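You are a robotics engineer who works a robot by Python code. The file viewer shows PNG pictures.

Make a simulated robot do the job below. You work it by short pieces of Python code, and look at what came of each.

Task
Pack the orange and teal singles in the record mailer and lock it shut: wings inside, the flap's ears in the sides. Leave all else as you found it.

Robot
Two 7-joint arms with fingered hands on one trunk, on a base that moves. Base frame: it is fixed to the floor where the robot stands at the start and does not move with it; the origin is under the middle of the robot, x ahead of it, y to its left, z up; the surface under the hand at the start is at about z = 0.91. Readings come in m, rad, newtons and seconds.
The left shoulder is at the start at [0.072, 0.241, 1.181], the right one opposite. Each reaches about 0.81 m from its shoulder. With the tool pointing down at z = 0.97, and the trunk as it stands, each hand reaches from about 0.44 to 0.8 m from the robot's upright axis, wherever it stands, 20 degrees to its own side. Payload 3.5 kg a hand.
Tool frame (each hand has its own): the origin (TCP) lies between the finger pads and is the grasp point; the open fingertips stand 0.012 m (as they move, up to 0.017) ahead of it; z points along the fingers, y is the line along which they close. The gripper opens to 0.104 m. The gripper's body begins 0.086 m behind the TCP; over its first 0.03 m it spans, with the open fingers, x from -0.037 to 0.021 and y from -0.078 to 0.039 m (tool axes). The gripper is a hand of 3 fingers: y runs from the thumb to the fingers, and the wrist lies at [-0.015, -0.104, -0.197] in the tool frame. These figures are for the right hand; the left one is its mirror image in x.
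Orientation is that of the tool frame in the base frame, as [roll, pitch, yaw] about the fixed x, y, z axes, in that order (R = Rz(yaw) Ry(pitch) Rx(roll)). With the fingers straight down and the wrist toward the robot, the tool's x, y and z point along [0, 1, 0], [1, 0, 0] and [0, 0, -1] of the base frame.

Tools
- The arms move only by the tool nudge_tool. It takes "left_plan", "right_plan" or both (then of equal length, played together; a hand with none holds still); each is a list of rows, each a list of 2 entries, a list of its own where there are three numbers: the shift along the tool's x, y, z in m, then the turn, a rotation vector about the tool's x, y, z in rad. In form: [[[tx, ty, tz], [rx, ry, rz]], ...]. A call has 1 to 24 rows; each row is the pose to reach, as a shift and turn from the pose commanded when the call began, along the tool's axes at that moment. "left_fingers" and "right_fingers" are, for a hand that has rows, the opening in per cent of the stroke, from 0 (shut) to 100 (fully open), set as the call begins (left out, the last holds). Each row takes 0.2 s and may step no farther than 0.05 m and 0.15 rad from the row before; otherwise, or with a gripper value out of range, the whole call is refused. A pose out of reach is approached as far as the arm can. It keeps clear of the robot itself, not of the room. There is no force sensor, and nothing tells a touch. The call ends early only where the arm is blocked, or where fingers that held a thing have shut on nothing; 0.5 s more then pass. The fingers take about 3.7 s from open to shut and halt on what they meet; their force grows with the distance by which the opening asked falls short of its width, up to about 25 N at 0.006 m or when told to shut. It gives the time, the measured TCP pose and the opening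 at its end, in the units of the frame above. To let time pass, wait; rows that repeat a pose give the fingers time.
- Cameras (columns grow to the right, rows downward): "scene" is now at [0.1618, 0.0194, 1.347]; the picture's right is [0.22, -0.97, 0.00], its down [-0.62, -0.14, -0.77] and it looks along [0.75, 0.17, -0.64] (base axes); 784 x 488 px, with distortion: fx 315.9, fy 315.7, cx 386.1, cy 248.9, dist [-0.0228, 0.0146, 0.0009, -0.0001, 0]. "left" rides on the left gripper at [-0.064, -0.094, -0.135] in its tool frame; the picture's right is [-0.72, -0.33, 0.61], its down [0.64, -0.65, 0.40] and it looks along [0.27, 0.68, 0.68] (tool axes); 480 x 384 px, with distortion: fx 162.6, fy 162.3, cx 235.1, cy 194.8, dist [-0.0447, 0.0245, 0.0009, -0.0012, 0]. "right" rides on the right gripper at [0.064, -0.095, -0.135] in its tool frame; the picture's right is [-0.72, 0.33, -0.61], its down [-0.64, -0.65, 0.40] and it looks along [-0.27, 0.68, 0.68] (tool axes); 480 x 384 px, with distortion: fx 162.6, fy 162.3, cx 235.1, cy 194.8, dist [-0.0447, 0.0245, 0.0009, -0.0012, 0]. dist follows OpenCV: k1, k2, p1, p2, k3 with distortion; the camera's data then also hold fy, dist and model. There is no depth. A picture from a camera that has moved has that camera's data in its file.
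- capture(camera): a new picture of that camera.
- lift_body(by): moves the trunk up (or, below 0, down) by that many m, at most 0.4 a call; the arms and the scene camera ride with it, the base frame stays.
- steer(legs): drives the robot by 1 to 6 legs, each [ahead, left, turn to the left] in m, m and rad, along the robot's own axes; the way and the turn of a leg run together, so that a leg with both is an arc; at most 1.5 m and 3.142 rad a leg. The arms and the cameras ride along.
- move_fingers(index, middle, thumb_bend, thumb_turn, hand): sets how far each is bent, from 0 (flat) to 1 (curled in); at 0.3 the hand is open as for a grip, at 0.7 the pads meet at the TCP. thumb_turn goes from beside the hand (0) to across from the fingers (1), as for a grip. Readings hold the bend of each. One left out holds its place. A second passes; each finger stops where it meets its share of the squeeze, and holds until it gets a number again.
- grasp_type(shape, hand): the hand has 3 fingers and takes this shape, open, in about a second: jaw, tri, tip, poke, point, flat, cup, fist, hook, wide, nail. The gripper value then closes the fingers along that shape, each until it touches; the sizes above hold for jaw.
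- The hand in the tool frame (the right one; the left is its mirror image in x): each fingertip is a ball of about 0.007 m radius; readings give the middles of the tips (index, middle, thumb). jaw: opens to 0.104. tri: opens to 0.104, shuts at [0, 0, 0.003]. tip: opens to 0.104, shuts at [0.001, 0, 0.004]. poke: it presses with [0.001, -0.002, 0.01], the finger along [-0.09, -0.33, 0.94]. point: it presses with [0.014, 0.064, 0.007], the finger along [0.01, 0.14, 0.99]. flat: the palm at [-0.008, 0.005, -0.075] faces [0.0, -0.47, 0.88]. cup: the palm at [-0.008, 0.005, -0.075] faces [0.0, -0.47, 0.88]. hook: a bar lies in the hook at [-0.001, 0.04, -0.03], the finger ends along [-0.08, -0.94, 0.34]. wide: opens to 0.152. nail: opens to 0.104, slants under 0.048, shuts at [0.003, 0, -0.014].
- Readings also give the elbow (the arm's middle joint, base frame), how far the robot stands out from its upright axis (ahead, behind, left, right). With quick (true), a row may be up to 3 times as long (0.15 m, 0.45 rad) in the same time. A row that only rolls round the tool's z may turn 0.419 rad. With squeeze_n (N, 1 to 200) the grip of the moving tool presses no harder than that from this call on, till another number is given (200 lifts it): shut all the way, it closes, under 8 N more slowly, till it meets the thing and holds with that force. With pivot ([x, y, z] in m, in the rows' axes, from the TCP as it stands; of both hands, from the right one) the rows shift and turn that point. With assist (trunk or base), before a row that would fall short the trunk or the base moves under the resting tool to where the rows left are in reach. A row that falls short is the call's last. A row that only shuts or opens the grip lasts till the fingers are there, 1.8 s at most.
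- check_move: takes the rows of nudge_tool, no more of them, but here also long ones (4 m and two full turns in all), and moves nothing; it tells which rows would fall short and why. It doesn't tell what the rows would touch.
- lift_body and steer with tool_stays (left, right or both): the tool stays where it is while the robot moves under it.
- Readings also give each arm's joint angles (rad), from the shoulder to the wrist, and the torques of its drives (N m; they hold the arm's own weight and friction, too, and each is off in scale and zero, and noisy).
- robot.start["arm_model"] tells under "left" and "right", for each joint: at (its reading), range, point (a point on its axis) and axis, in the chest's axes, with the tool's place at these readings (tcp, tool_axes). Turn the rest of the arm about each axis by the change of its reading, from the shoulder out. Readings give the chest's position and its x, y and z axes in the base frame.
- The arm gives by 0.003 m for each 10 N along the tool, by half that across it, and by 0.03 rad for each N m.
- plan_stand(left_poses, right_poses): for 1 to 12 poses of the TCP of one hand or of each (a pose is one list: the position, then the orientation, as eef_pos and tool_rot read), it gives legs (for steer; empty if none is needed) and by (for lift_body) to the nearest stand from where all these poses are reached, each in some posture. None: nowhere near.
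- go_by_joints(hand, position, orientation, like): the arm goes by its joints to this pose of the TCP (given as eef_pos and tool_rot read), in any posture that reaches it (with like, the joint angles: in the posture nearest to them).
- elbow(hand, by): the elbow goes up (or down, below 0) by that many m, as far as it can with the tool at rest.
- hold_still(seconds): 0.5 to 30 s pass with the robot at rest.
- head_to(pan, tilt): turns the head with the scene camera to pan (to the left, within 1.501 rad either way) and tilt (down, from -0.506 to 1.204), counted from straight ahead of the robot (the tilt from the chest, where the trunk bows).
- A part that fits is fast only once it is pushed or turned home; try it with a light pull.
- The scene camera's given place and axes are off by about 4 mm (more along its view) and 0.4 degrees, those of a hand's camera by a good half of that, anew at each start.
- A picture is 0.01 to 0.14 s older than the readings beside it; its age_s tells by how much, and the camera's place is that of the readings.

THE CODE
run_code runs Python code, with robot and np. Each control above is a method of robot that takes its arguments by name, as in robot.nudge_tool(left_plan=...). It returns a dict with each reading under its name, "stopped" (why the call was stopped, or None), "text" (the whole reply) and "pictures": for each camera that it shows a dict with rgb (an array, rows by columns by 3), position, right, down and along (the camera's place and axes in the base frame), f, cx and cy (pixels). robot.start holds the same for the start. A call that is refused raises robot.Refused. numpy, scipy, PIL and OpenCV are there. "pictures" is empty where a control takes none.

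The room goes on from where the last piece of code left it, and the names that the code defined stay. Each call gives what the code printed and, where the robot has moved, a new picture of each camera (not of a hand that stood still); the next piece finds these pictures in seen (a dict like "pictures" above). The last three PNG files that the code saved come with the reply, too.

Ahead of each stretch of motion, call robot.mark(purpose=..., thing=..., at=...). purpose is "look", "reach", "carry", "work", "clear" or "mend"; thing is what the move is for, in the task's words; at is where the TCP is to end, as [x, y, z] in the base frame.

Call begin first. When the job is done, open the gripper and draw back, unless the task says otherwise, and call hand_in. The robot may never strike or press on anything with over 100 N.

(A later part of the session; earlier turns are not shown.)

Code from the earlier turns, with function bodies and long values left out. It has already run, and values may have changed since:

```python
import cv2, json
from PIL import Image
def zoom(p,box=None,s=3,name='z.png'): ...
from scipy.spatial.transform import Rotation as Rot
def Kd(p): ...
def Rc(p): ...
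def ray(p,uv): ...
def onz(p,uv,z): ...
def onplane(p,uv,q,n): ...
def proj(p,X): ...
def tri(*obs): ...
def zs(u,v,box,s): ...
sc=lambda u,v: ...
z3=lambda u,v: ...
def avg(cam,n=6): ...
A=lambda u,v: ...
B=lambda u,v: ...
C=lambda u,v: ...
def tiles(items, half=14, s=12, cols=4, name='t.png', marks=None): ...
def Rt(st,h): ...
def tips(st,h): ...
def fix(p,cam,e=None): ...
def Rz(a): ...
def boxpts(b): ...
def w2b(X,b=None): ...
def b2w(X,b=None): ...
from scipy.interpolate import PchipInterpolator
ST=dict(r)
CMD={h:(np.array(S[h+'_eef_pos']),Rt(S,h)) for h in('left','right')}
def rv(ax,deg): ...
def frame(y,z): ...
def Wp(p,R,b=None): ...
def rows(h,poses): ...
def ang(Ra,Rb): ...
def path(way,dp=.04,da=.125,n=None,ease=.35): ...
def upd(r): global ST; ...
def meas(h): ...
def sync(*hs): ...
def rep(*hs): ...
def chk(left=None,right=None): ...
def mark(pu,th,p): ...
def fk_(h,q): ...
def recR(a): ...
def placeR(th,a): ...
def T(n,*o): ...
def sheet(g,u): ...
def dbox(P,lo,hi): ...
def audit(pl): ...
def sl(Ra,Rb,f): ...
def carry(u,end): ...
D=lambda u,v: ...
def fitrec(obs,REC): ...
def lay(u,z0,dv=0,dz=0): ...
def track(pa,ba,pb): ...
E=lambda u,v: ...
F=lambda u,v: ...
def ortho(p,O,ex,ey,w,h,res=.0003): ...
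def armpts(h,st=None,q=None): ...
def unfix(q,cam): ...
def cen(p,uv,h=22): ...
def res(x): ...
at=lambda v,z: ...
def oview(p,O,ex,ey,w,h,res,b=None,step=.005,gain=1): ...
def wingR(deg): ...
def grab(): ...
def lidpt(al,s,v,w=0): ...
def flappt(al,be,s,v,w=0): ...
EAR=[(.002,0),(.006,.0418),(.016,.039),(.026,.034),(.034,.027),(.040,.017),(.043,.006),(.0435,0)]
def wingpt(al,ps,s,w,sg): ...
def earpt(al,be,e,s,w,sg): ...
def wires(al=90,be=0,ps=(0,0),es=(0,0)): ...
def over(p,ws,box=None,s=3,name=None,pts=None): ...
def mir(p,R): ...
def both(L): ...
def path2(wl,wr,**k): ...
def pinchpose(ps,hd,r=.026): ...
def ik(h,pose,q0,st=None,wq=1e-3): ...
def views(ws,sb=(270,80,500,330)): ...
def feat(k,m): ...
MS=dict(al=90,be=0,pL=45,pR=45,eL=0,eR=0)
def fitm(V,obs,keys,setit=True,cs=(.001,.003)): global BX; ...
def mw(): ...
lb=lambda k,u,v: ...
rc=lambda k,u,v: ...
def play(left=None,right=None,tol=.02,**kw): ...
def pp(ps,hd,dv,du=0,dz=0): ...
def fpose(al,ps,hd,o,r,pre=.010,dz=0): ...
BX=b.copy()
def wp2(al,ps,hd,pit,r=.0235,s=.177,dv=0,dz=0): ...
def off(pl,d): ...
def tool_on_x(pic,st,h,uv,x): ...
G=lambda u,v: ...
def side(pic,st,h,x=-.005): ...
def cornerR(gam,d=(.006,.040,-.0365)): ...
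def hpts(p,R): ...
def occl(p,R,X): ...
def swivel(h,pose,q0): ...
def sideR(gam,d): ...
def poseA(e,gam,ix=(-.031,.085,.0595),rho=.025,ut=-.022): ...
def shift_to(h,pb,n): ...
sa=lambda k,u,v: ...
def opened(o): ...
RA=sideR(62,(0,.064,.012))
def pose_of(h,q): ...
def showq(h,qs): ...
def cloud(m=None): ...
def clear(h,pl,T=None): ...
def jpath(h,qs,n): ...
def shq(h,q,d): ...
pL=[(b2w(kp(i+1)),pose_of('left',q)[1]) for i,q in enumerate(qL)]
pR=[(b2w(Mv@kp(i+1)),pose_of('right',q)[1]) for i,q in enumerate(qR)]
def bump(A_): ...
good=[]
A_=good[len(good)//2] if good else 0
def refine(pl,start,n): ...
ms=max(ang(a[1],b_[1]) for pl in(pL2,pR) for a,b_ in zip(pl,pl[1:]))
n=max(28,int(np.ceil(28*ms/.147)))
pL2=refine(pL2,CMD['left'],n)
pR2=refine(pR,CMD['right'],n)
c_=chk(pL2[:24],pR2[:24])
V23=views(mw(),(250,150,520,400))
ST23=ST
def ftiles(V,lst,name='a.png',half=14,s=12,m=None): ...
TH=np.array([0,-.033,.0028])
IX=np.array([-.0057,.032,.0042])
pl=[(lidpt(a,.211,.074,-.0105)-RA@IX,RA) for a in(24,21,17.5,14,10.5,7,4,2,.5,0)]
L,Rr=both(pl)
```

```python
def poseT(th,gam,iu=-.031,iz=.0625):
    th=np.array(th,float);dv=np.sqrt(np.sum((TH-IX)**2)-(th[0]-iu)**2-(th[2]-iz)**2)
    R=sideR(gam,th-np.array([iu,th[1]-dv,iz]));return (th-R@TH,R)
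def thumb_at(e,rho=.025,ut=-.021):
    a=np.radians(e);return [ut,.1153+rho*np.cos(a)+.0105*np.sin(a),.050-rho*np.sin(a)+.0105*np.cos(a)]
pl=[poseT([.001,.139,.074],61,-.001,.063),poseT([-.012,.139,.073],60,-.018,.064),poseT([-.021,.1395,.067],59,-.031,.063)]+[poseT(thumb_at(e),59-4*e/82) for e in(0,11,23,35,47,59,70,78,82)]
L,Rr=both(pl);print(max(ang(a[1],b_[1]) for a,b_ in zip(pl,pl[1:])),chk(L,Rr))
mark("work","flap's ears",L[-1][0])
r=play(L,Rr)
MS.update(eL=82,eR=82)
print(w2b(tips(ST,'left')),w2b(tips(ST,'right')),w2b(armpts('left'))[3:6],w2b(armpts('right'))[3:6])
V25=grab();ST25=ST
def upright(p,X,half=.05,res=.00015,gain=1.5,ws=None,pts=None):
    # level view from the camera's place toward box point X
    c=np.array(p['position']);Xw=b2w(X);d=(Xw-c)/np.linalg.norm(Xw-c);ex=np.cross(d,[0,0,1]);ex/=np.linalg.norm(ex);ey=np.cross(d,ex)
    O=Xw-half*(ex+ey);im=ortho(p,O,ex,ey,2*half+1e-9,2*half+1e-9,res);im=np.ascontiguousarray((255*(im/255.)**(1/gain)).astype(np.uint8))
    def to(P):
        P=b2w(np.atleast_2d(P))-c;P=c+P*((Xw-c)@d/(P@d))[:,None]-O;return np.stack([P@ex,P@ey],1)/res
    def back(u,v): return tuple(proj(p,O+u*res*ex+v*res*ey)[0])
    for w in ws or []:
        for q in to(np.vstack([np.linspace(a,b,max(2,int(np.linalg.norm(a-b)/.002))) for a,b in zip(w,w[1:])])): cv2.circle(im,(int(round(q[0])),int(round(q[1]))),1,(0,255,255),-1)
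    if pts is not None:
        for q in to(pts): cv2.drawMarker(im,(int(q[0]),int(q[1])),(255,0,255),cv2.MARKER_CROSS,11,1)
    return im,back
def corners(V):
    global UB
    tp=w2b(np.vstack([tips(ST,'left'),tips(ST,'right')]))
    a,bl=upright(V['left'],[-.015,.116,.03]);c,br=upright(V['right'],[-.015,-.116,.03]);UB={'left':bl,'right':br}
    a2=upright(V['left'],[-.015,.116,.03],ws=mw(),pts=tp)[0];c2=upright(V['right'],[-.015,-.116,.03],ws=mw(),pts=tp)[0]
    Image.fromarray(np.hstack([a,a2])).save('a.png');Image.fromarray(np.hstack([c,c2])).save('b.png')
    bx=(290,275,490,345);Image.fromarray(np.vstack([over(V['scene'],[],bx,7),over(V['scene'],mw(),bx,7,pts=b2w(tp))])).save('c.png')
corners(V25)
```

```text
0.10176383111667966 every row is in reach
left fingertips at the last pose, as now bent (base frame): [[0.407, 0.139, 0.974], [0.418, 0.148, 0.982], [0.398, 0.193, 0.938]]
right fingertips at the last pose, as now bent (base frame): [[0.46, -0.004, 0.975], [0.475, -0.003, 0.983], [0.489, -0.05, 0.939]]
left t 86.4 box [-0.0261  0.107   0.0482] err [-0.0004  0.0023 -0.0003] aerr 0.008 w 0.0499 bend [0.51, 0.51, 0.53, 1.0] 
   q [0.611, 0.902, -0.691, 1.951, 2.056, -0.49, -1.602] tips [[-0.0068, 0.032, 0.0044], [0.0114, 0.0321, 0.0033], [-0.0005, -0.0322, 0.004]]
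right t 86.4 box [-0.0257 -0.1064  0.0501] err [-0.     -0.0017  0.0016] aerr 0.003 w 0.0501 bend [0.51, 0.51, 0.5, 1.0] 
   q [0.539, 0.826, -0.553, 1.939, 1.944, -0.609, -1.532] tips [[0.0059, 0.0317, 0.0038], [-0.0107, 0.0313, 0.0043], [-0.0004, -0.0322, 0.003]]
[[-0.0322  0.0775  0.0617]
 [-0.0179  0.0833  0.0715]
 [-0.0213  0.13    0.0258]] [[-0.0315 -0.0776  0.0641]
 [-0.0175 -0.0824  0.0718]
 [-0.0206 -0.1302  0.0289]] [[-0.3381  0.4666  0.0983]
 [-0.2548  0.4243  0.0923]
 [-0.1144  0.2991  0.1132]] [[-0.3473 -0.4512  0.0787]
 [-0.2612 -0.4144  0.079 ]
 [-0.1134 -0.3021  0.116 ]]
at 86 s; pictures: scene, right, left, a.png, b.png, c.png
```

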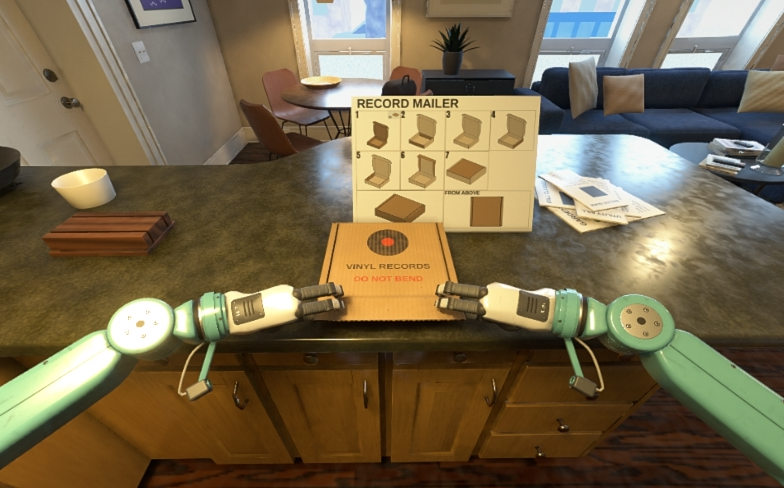

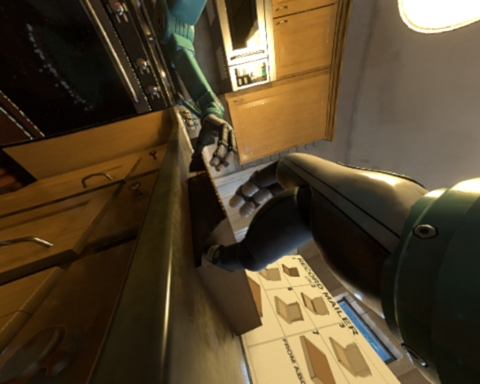

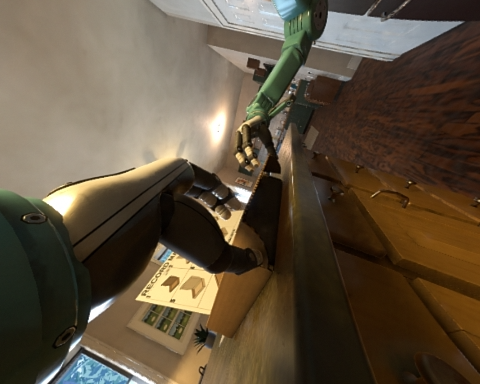

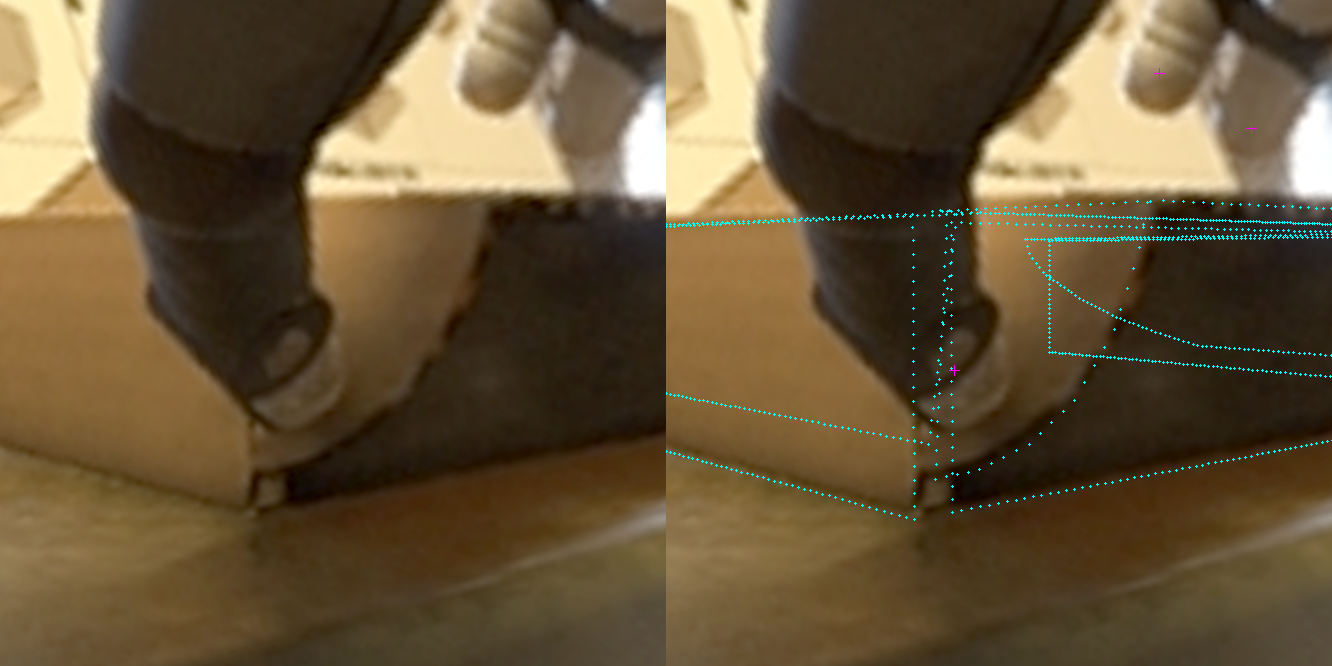

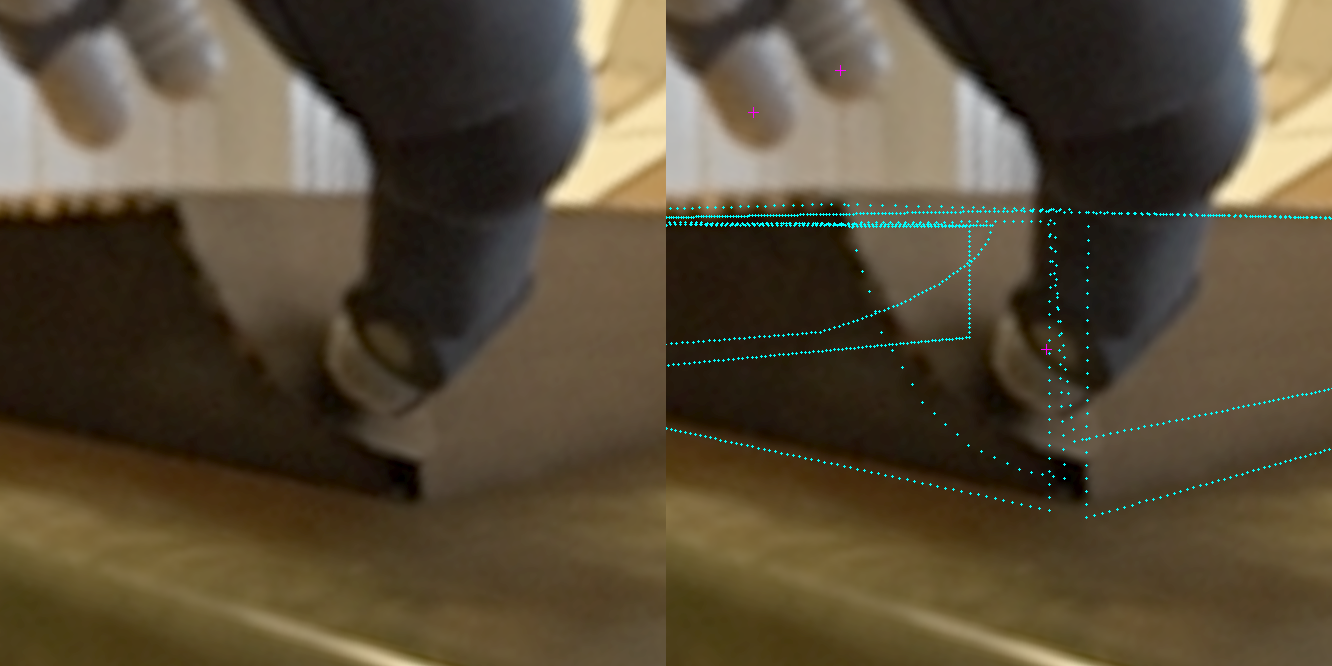

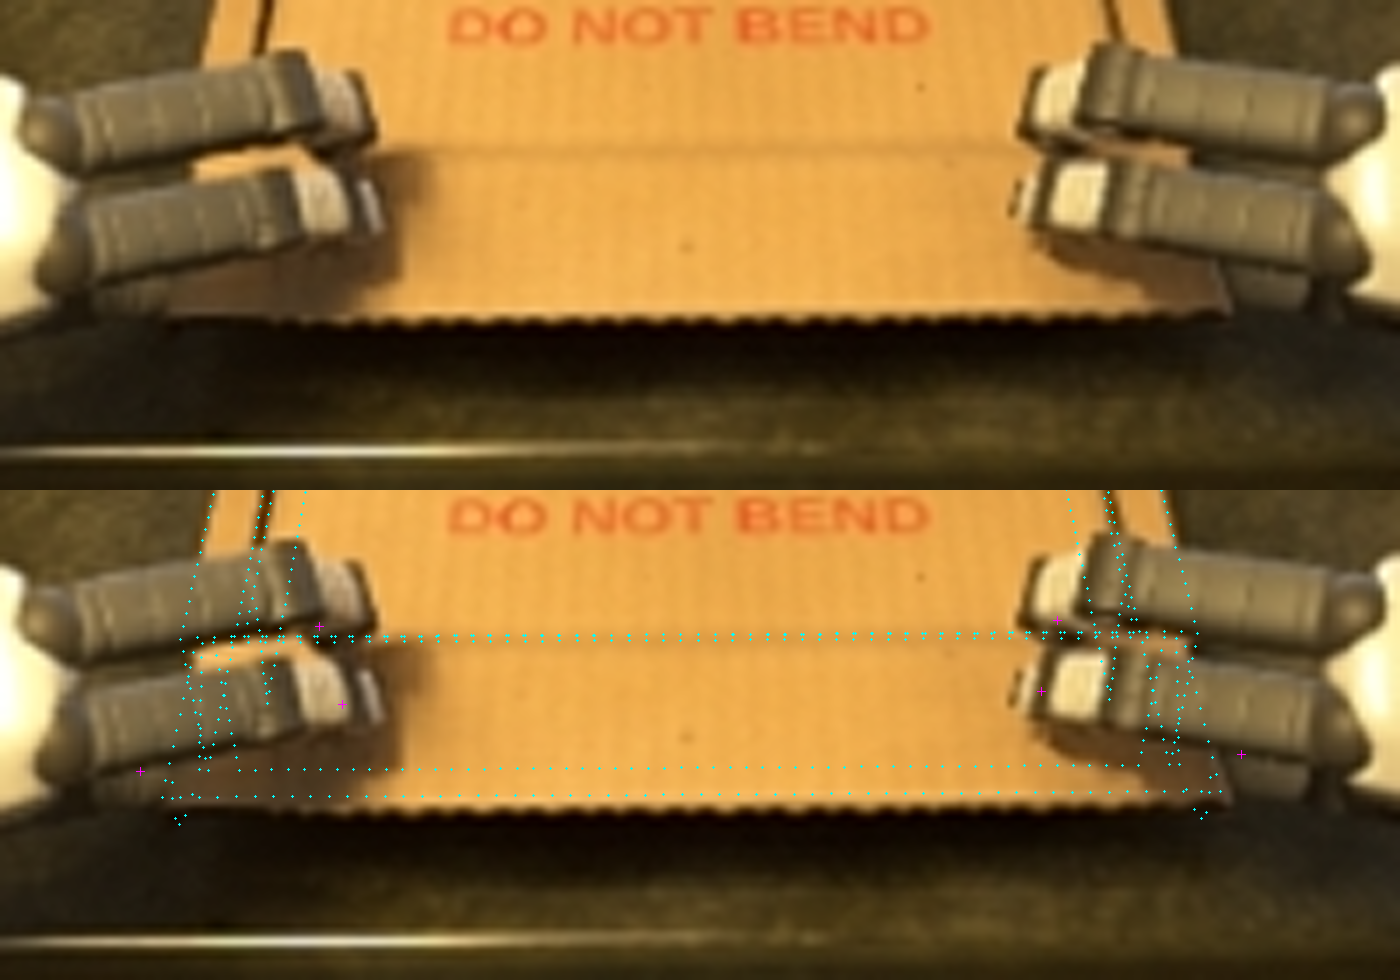

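```python
CUR={'left':np.r_[thumb_at(82),-.031,.0625],'right':np.r_[thumb_at(82),-.031,.0625]}
def goA(l,r_,n=3,gam=55):
    out=[]
    for h,t in(('left',l),('right',r_)):
        t=np.array(t,float);ps=[poseT(a[:3],gam,a[3],a[4]) for a in np.linspace(CUR[h],t,n+1)[1:]]
        out.append([Wp(*a) if h=='left' else Wp(*mir(*a)) for a in ps]);CUR[h]=t
    mark("work","flap's ears",out[0][-1][0]);play(*out)
    print(w2b(tips(ST,'left'))[[0,2]].ravel(),w2b(tips(ST,'right'))[[0,2]].ravel());print(ST['left_joint torques'],ST['right_joint torques'])
goA([-.021,.1242,.028,-.031,.0595],[-.021,.1234,.0267,-.031,.0585])
MS.update(eL=90,eR=90,be=1)
V26=grab();ST26=ST;corners(V26)
```

```text
left t 87.4 box [-0.0252  0.0993  0.0486] err [0.0005 0.0012 0.0008] aerr 0.006 w 0.0505 bend [0.51, 0.51, 0.5, 1.0] 
   q [0.73, 0.935, -0.812, 1.984, 1.894, -0.454, -1.424] tips [[-0.0068, 0.032, 0.0044], [0.0114, 0.0321, 0.0033], [0.0004, -0.0336, 0.0025]]
right t 87.4 box [-0.0253 -0.0993  0.0467] err [ 0.0004 -0.002   0.0001] aerr 0.004 w 0.0503 bend [0.51, 0.51, 0.5, 1.0] 
   q [0.613, 0.848, -0.637, 1.969, 1.813, -0.583, -1.4] tips [[0.0059, 0.0317, 0.0038], [-0.0107, 0.0313, 0.0043], [-0.0001, -0.0342, 0.0029]]
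[-0.0312  0.0688  0.0597 -0.0203  0.1261  0.0288] [-0.031  -0.0697  0.0587 -0.0204 -0.1263  0.026 ]
[8.75, 4.41, 5.22, 2.91, 0.34, 0.7, 0.05] [8.51, 3.28, 4.22, 2.93, 0.52, 0.58, 0.12]
at 88 s; pictures: scene, right, left, a.png, b.png, c.png
```

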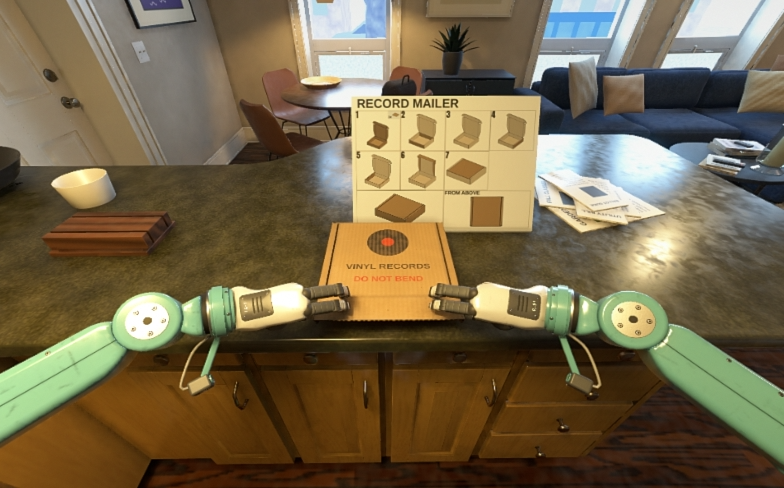

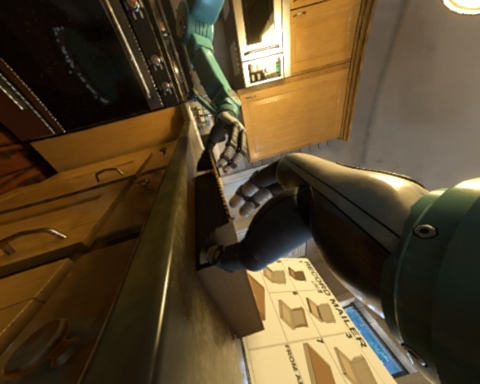

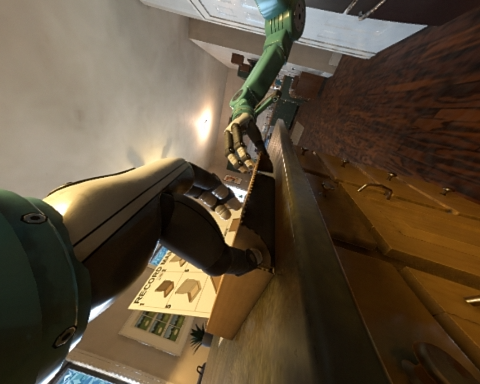

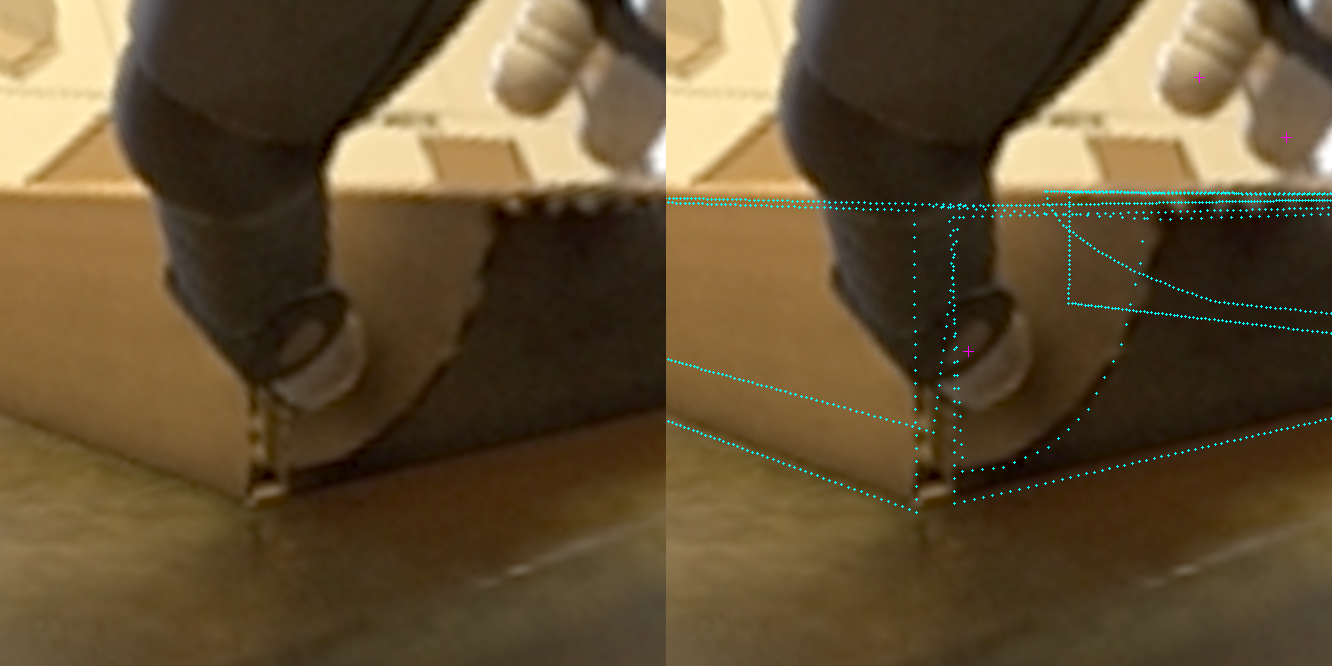

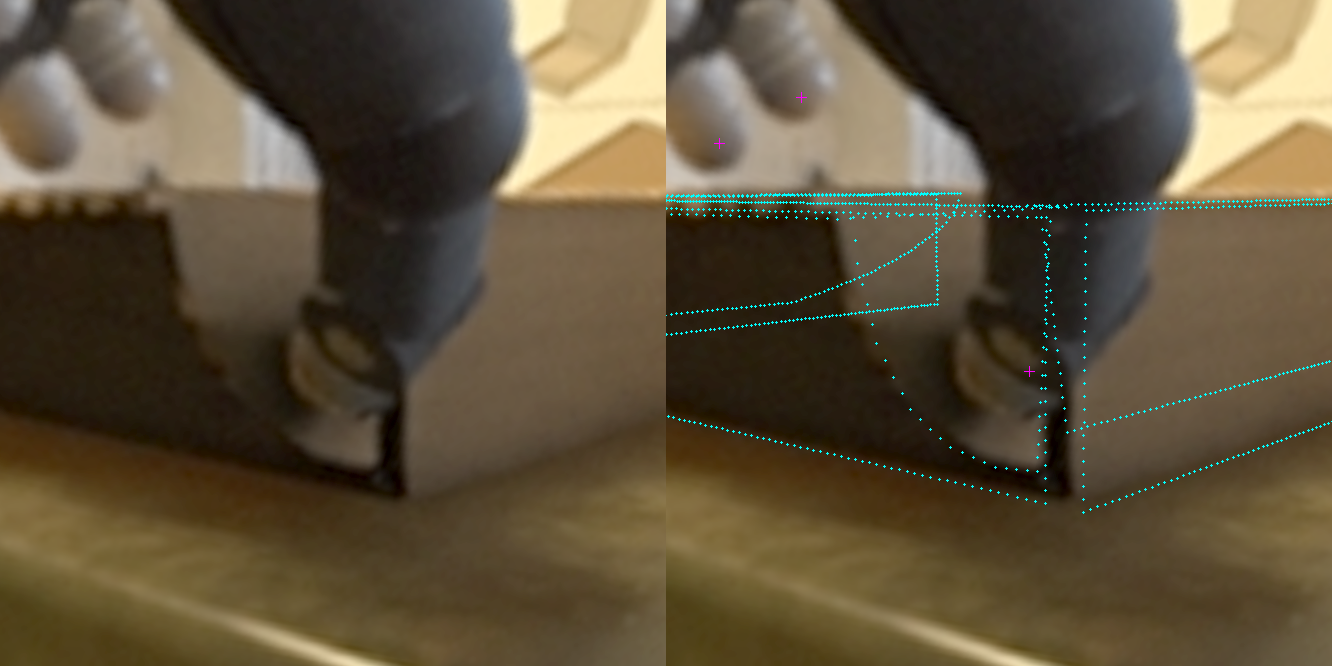

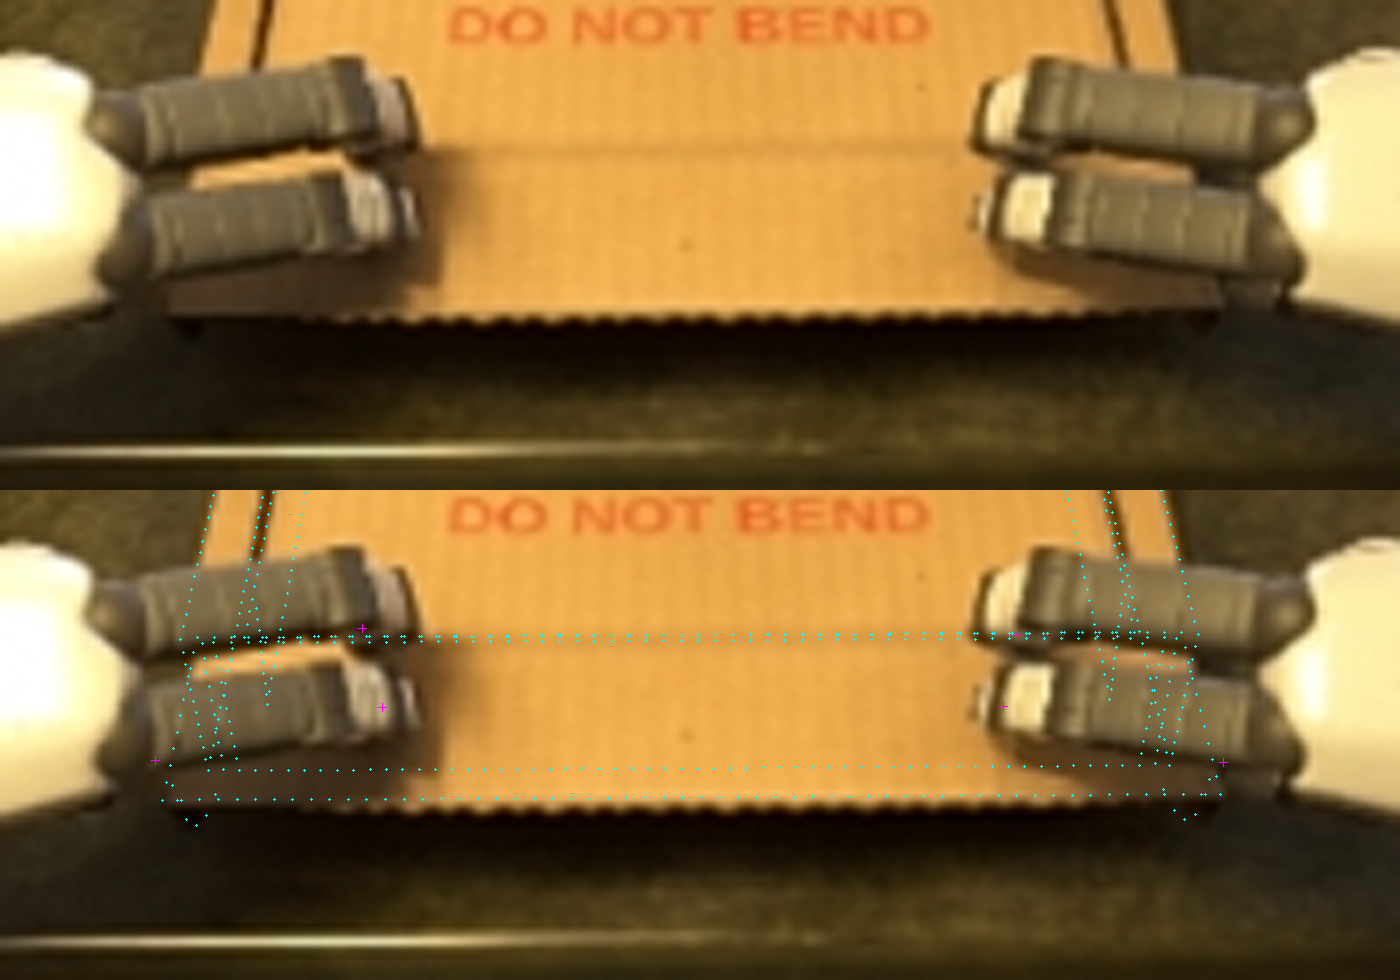

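```python
goA([-.021,.1226,.028,-.031,.0575],[-.021,.1212,.028,-.031,.057],n=2)
def corners(V):
    tp=w2b(np.vstack([tips(ST,'left'),tips(ST,'right')]))
    def one(c,sg):
        a=upright(V[c],[-.015,sg*.116,.03],gain=1.6)[0];z=upright(V[c],[-.002,sg*.116,.01],half=.0167,res=.00005,gain=1)[0].astype(float)
        lo,hi=np.percentile(z,[.2,99.5]);z=(255*np.clip((z-lo)/(hi-lo),0,1)**.8).astype(np.uint8)[:666,:666].copy()
        for k in range(0,666,50): cv2.line(z,(k,650),(k,665),(0,255,255));cv2.putText(z,str(k),(k-10,645),0,.35,(0,255,255))
        return np.hstack([a[:666],z])
    Image.fromarray(one('left',1)).save('a.png');Image.fromarray(one('right',-1)).save('b.png')
    g=dict(V['scene']);g['rgb']=(255*(g['rgb']/255.)**.55).astype(np.uint8)
    bx=(290,275,490,345);Image.fromarray(np.vstack([over(g,[],bx,7),over(g,mw(),bx,7,pts=b2w(tp))])).save('c.png')
V27=grab();ST27=ST;corners(V27)
```

```text
left t 88.4 box [-0.0251  0.0978  0.048 ] err [0.0006 0.002  0.0012] aerr 0.008 w 0.0492 bend [0.51, 0.51, 0.53, 1.0] 
   q [0.775, 0.944, -0.857, 2.0, 1.82, -0.447, -1.34] tips [[-0.0068, 0.032, 0.0044], [0.0114, 0.0321, 0.0033], [0.0005, -0.0327, 0.003]]
right t 88.4 box [-0.0259 -0.0948  0.0486] err [-0.0003 -0.0006  0.002 ] aerr 0.001 w 0.0499 bend [0.51, 0.51, 0.51, 1.0] 
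   q [0.67, 0.859, -0.688, 1.991, 1.712, -0.585, -1.292] tips [[0.0059, 0.0317, 0.0038], [-0.0107, 0.0313, 0.0043], [-0.0001, -0.0329, 0.0031]]
[-0.0311  0.0669  0.0581 -0.0201  0.1243  0.0293] [-0.0316 -0.0646  0.059  -0.021  -0.1216  0.0299]
[8.63, 4.39, 5.25, 2.9, 0.42, 0.7, 0.0] [9.28, 4.16, 4.21, 3.28, 0.39, 0.74, 0.16]
at 88 s; pictures: scene, right, a.png, b.png, c.png
```

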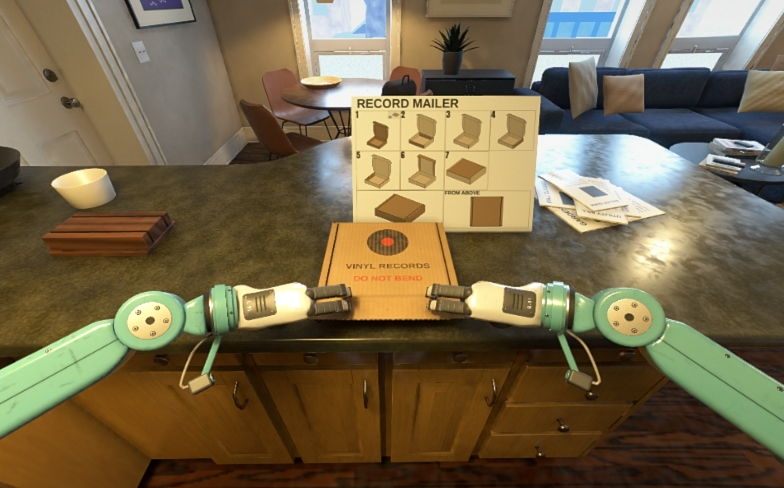

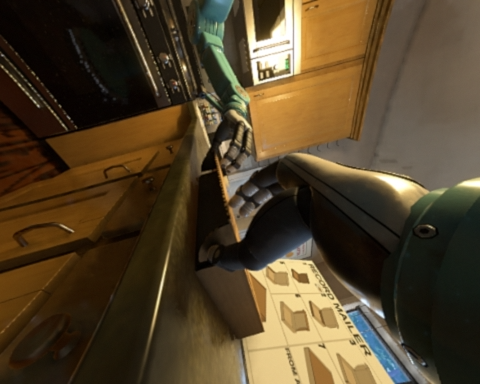

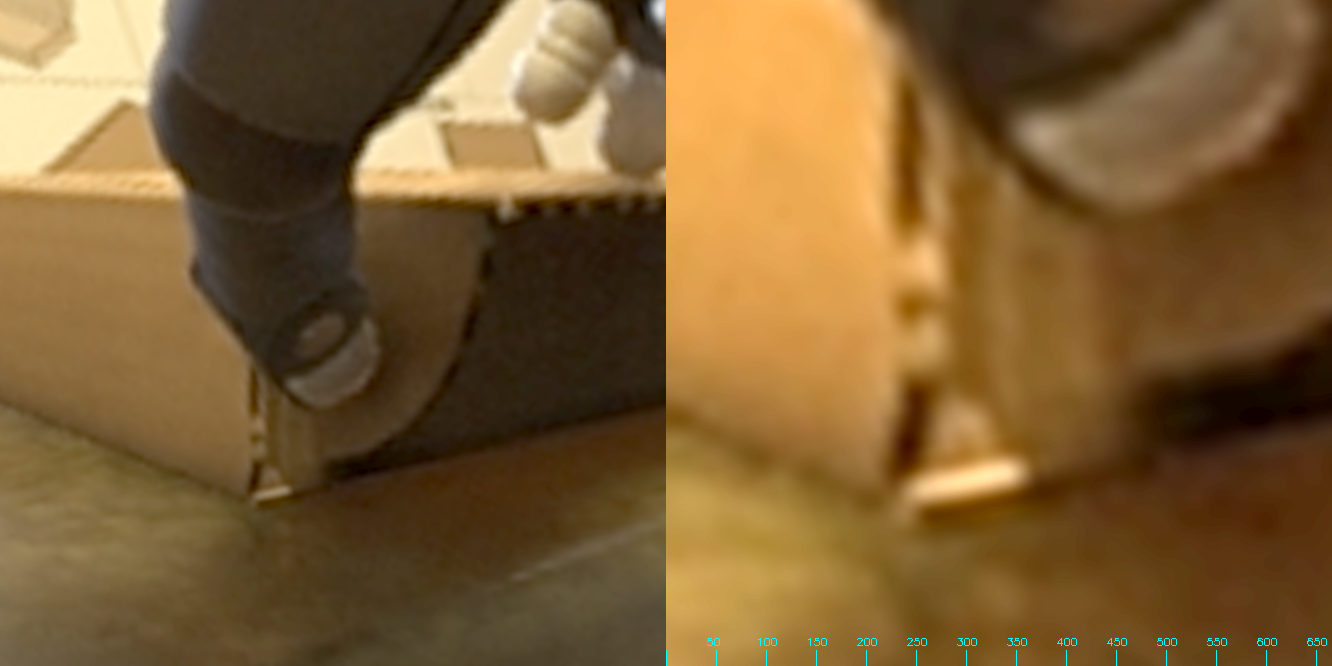

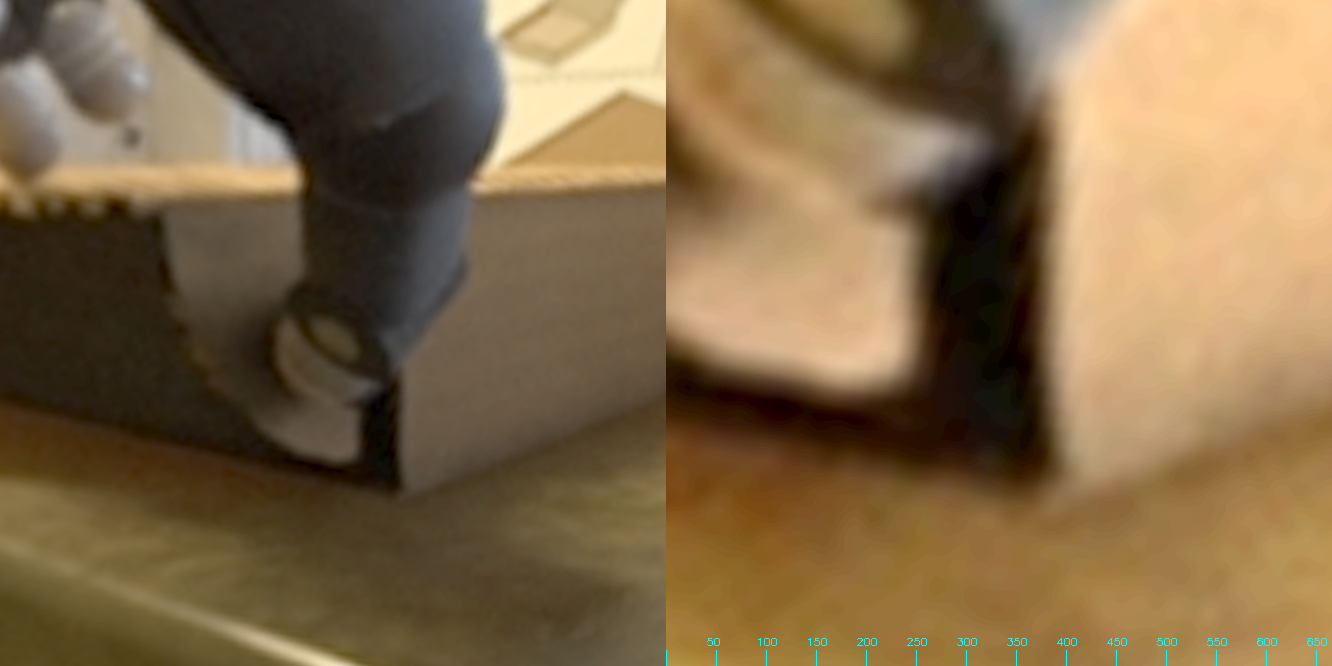

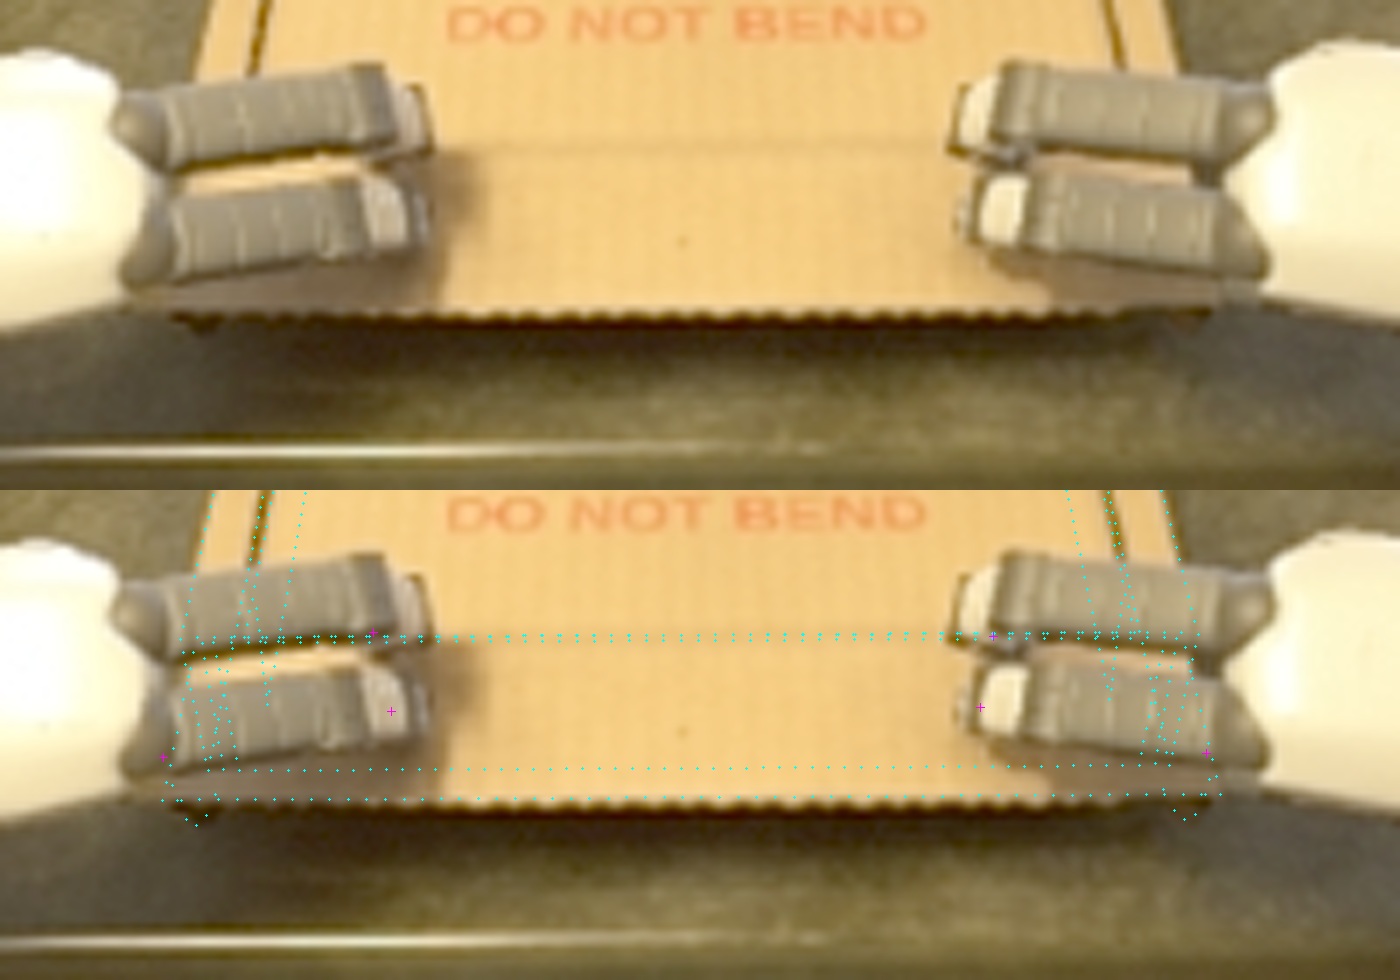

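```python
def stretch(z,lo=.5,hi=90):
    z=z.astype(float);a,b=np.percentile(z,[lo,hi]);return np.ascontiguousarray((255*np.clip((z-a)/(b-a),0,1)**.8).astype(np.uint8))
def earplane(V,be=1):
    o=[]
    for c,sg in(('left',1),('right',-1)):
        im=stretch(ortho(V[c],b2w([.012,sg*.1168,.054]),Rz(BX[2])@[-1,0,0],[0,0,-1],.066,.058,.0001))
        for u in np.arange(-5,2)*.01:
            cv2.putText(im,'%d'%round(u*1e3),(int((.012-u)/.0001)-10,570),0,.4,(0,255,255))
            for z in np.arange(0,6)*.01: cv2.circle(im,(int(round((.012-u)/.0001)),int(round((.054-z)/.0001))),2,(0,255,255),-1)
        for z in np.linspace(0,.048,13):
            X=w2b(onplane(V[c],proj(V[c],b2w([0,sg*BX[4],z]))[0],b2w([0,sg*.1168,0]),Rz(BX[2])[:,1]));cv2.circle(im,(int((.012-X[0])/.0001),int((.054-X[2])/.0001)),2,(255,0,255),-1)
        for s,w in EAR:
            X=earpt(0,be,90,s,w,sg);cv2.circle(im,(int((.012-X[0])/.0001),int((.054-X[2])/.0001)),2,(0,255,0),-1)
        o.append(im);print(c,'cam',w2b(V[c]['position']))
    return np.hstack(o)
a=[robot.capture(camera='left')['pictures']['left']['rgb'].astype(float) for _ in range(2)];print('noise between captures',np.abs(a[0]-a[1]).mean())
Image.fromarray(np.vstack([earplane(V26),earplane(V27)])).save('a.png')
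Image.fromarray(np.hstack([cv2.resize(stretch(V['left']['rgb'][245:290,245:290],.5,99),None,fx=14,fy=14,interpolation=cv2.INTER_NEAREST) for V in(V26,V27)])).save('b.png')
```

```text
noise between captures 0.9041431568287037
left cam [-0.1461  0.2268  0.0526]
right cam [-0.143  -0.2259  0.0521]
left cam [-0.1463  0.2236  0.0559]
right cam [-0.1438 -0.2224  0.0587]
at 88 s; pictures: a.png, b.png
```

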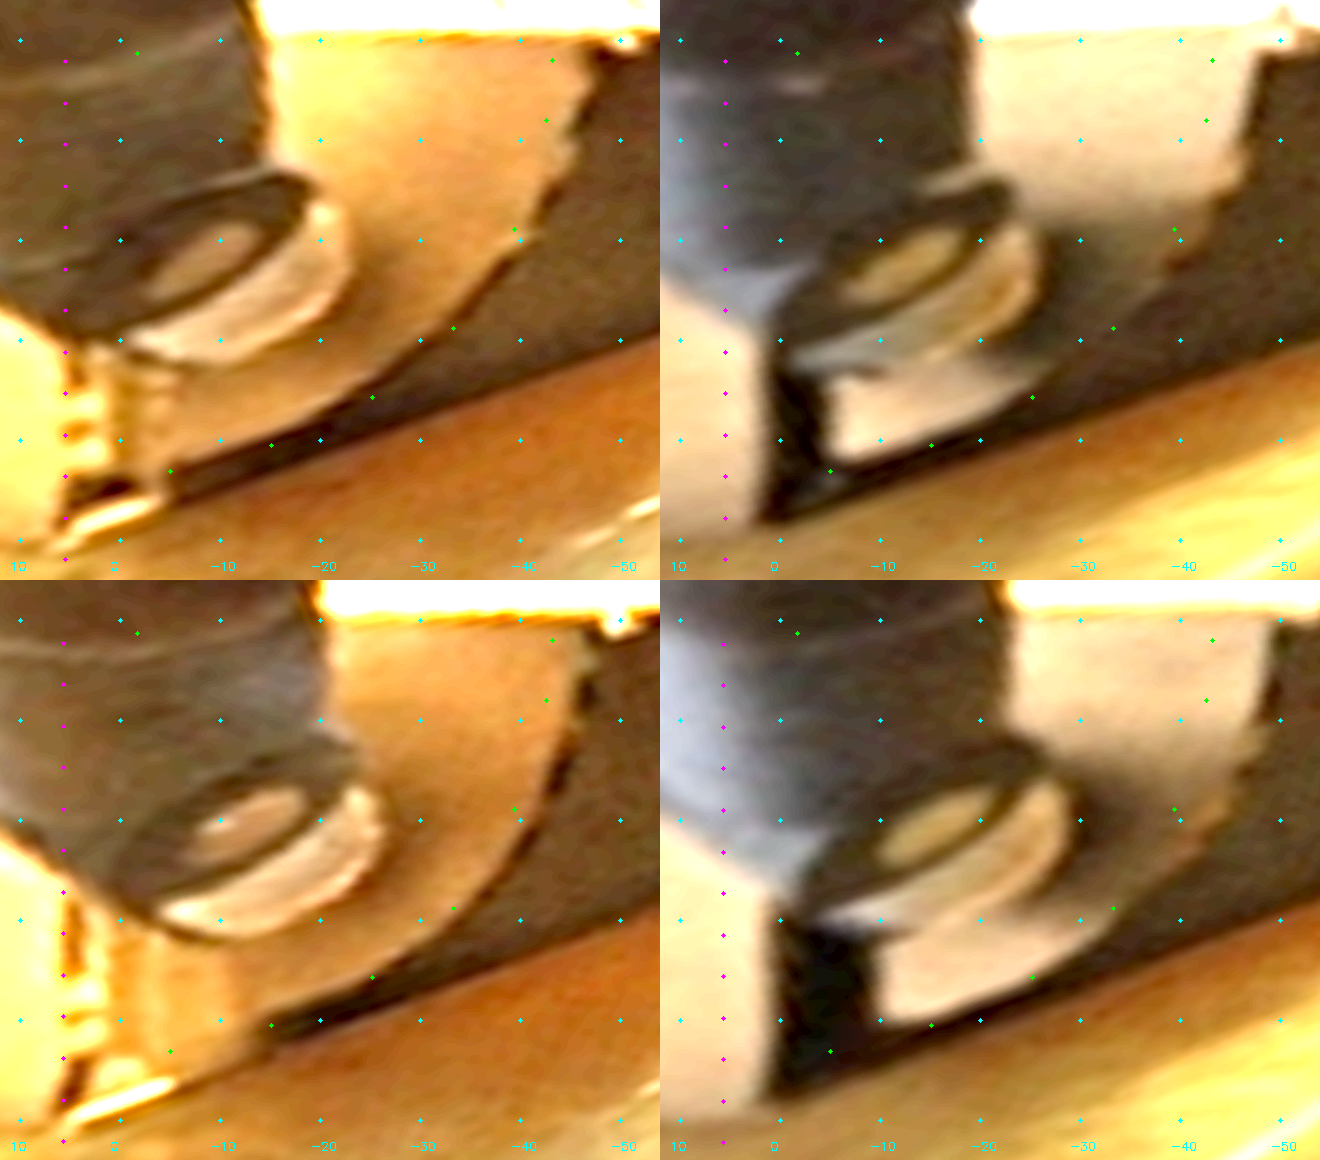

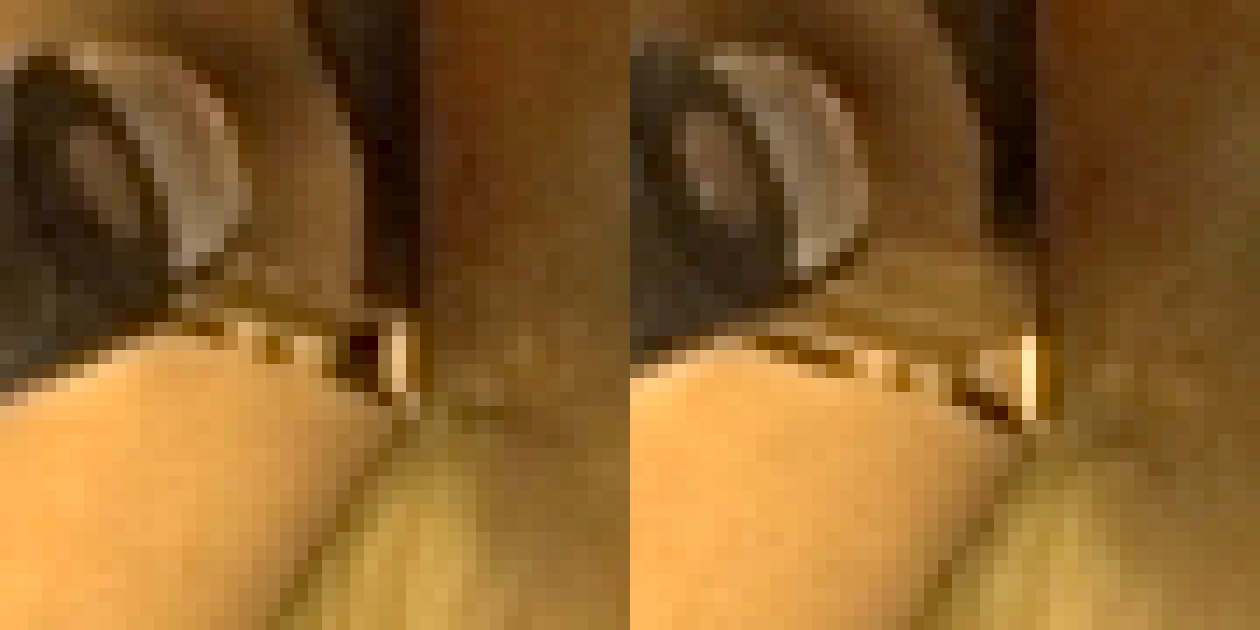

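```python
goA([-.0195,.1226,.0245,-.031,.0525],[-.0195,.1210,.0245,-.031,.052],n=3)
MS.update(be=7)
V28=grab();ST28=ST;corners(V28)
```

```text
left t 89.5 box [-0.0234  0.0964  0.0444] err [0.0015 0.0009 0.0018] aerr 0.007 w 0.0501 bend [0.5, 0.51, 0.5, 1.0] 
   q [0.782, 0.932, -0.859, 1.981, 1.824, -0.478, -1.372] tips [[-0.0048, 0.0329, 0.0034], [0.0114, 0.0321, 0.0033], [-0.0001, -0.0327, 0.0025]]
right t 89.5 box [-0.025  -0.0954  0.0446] err [-0.     -0.0017  0.0022] aerr 0.009 w 0.0499 bend [0.51, 0.51, 0.51, 1.0] 
   q [0.674, 0.85, -0.691, 1.976, 1.721, -0.606, -1.326] tips [[0.0059, 0.0317, 0.0038], [-0.0107, 0.0313, 0.0043], [-0.001, -0.0331, 0.0033]]
[-0.0291  0.0655  0.0558 -0.0184  0.1234  0.0265] [-0.0313 -0.0651  0.0545 -0.0185 -0.1226  0.0266]
[7.86, 4.74, 4.08, 2.38, 0.11, 0.46, 0.03] [8.49, 3.41, 3.29, 2.95, 0.35, 0.5, 0.17]
at 89 s; pictures: scene, right, left, a.png, b.png, c.png
```

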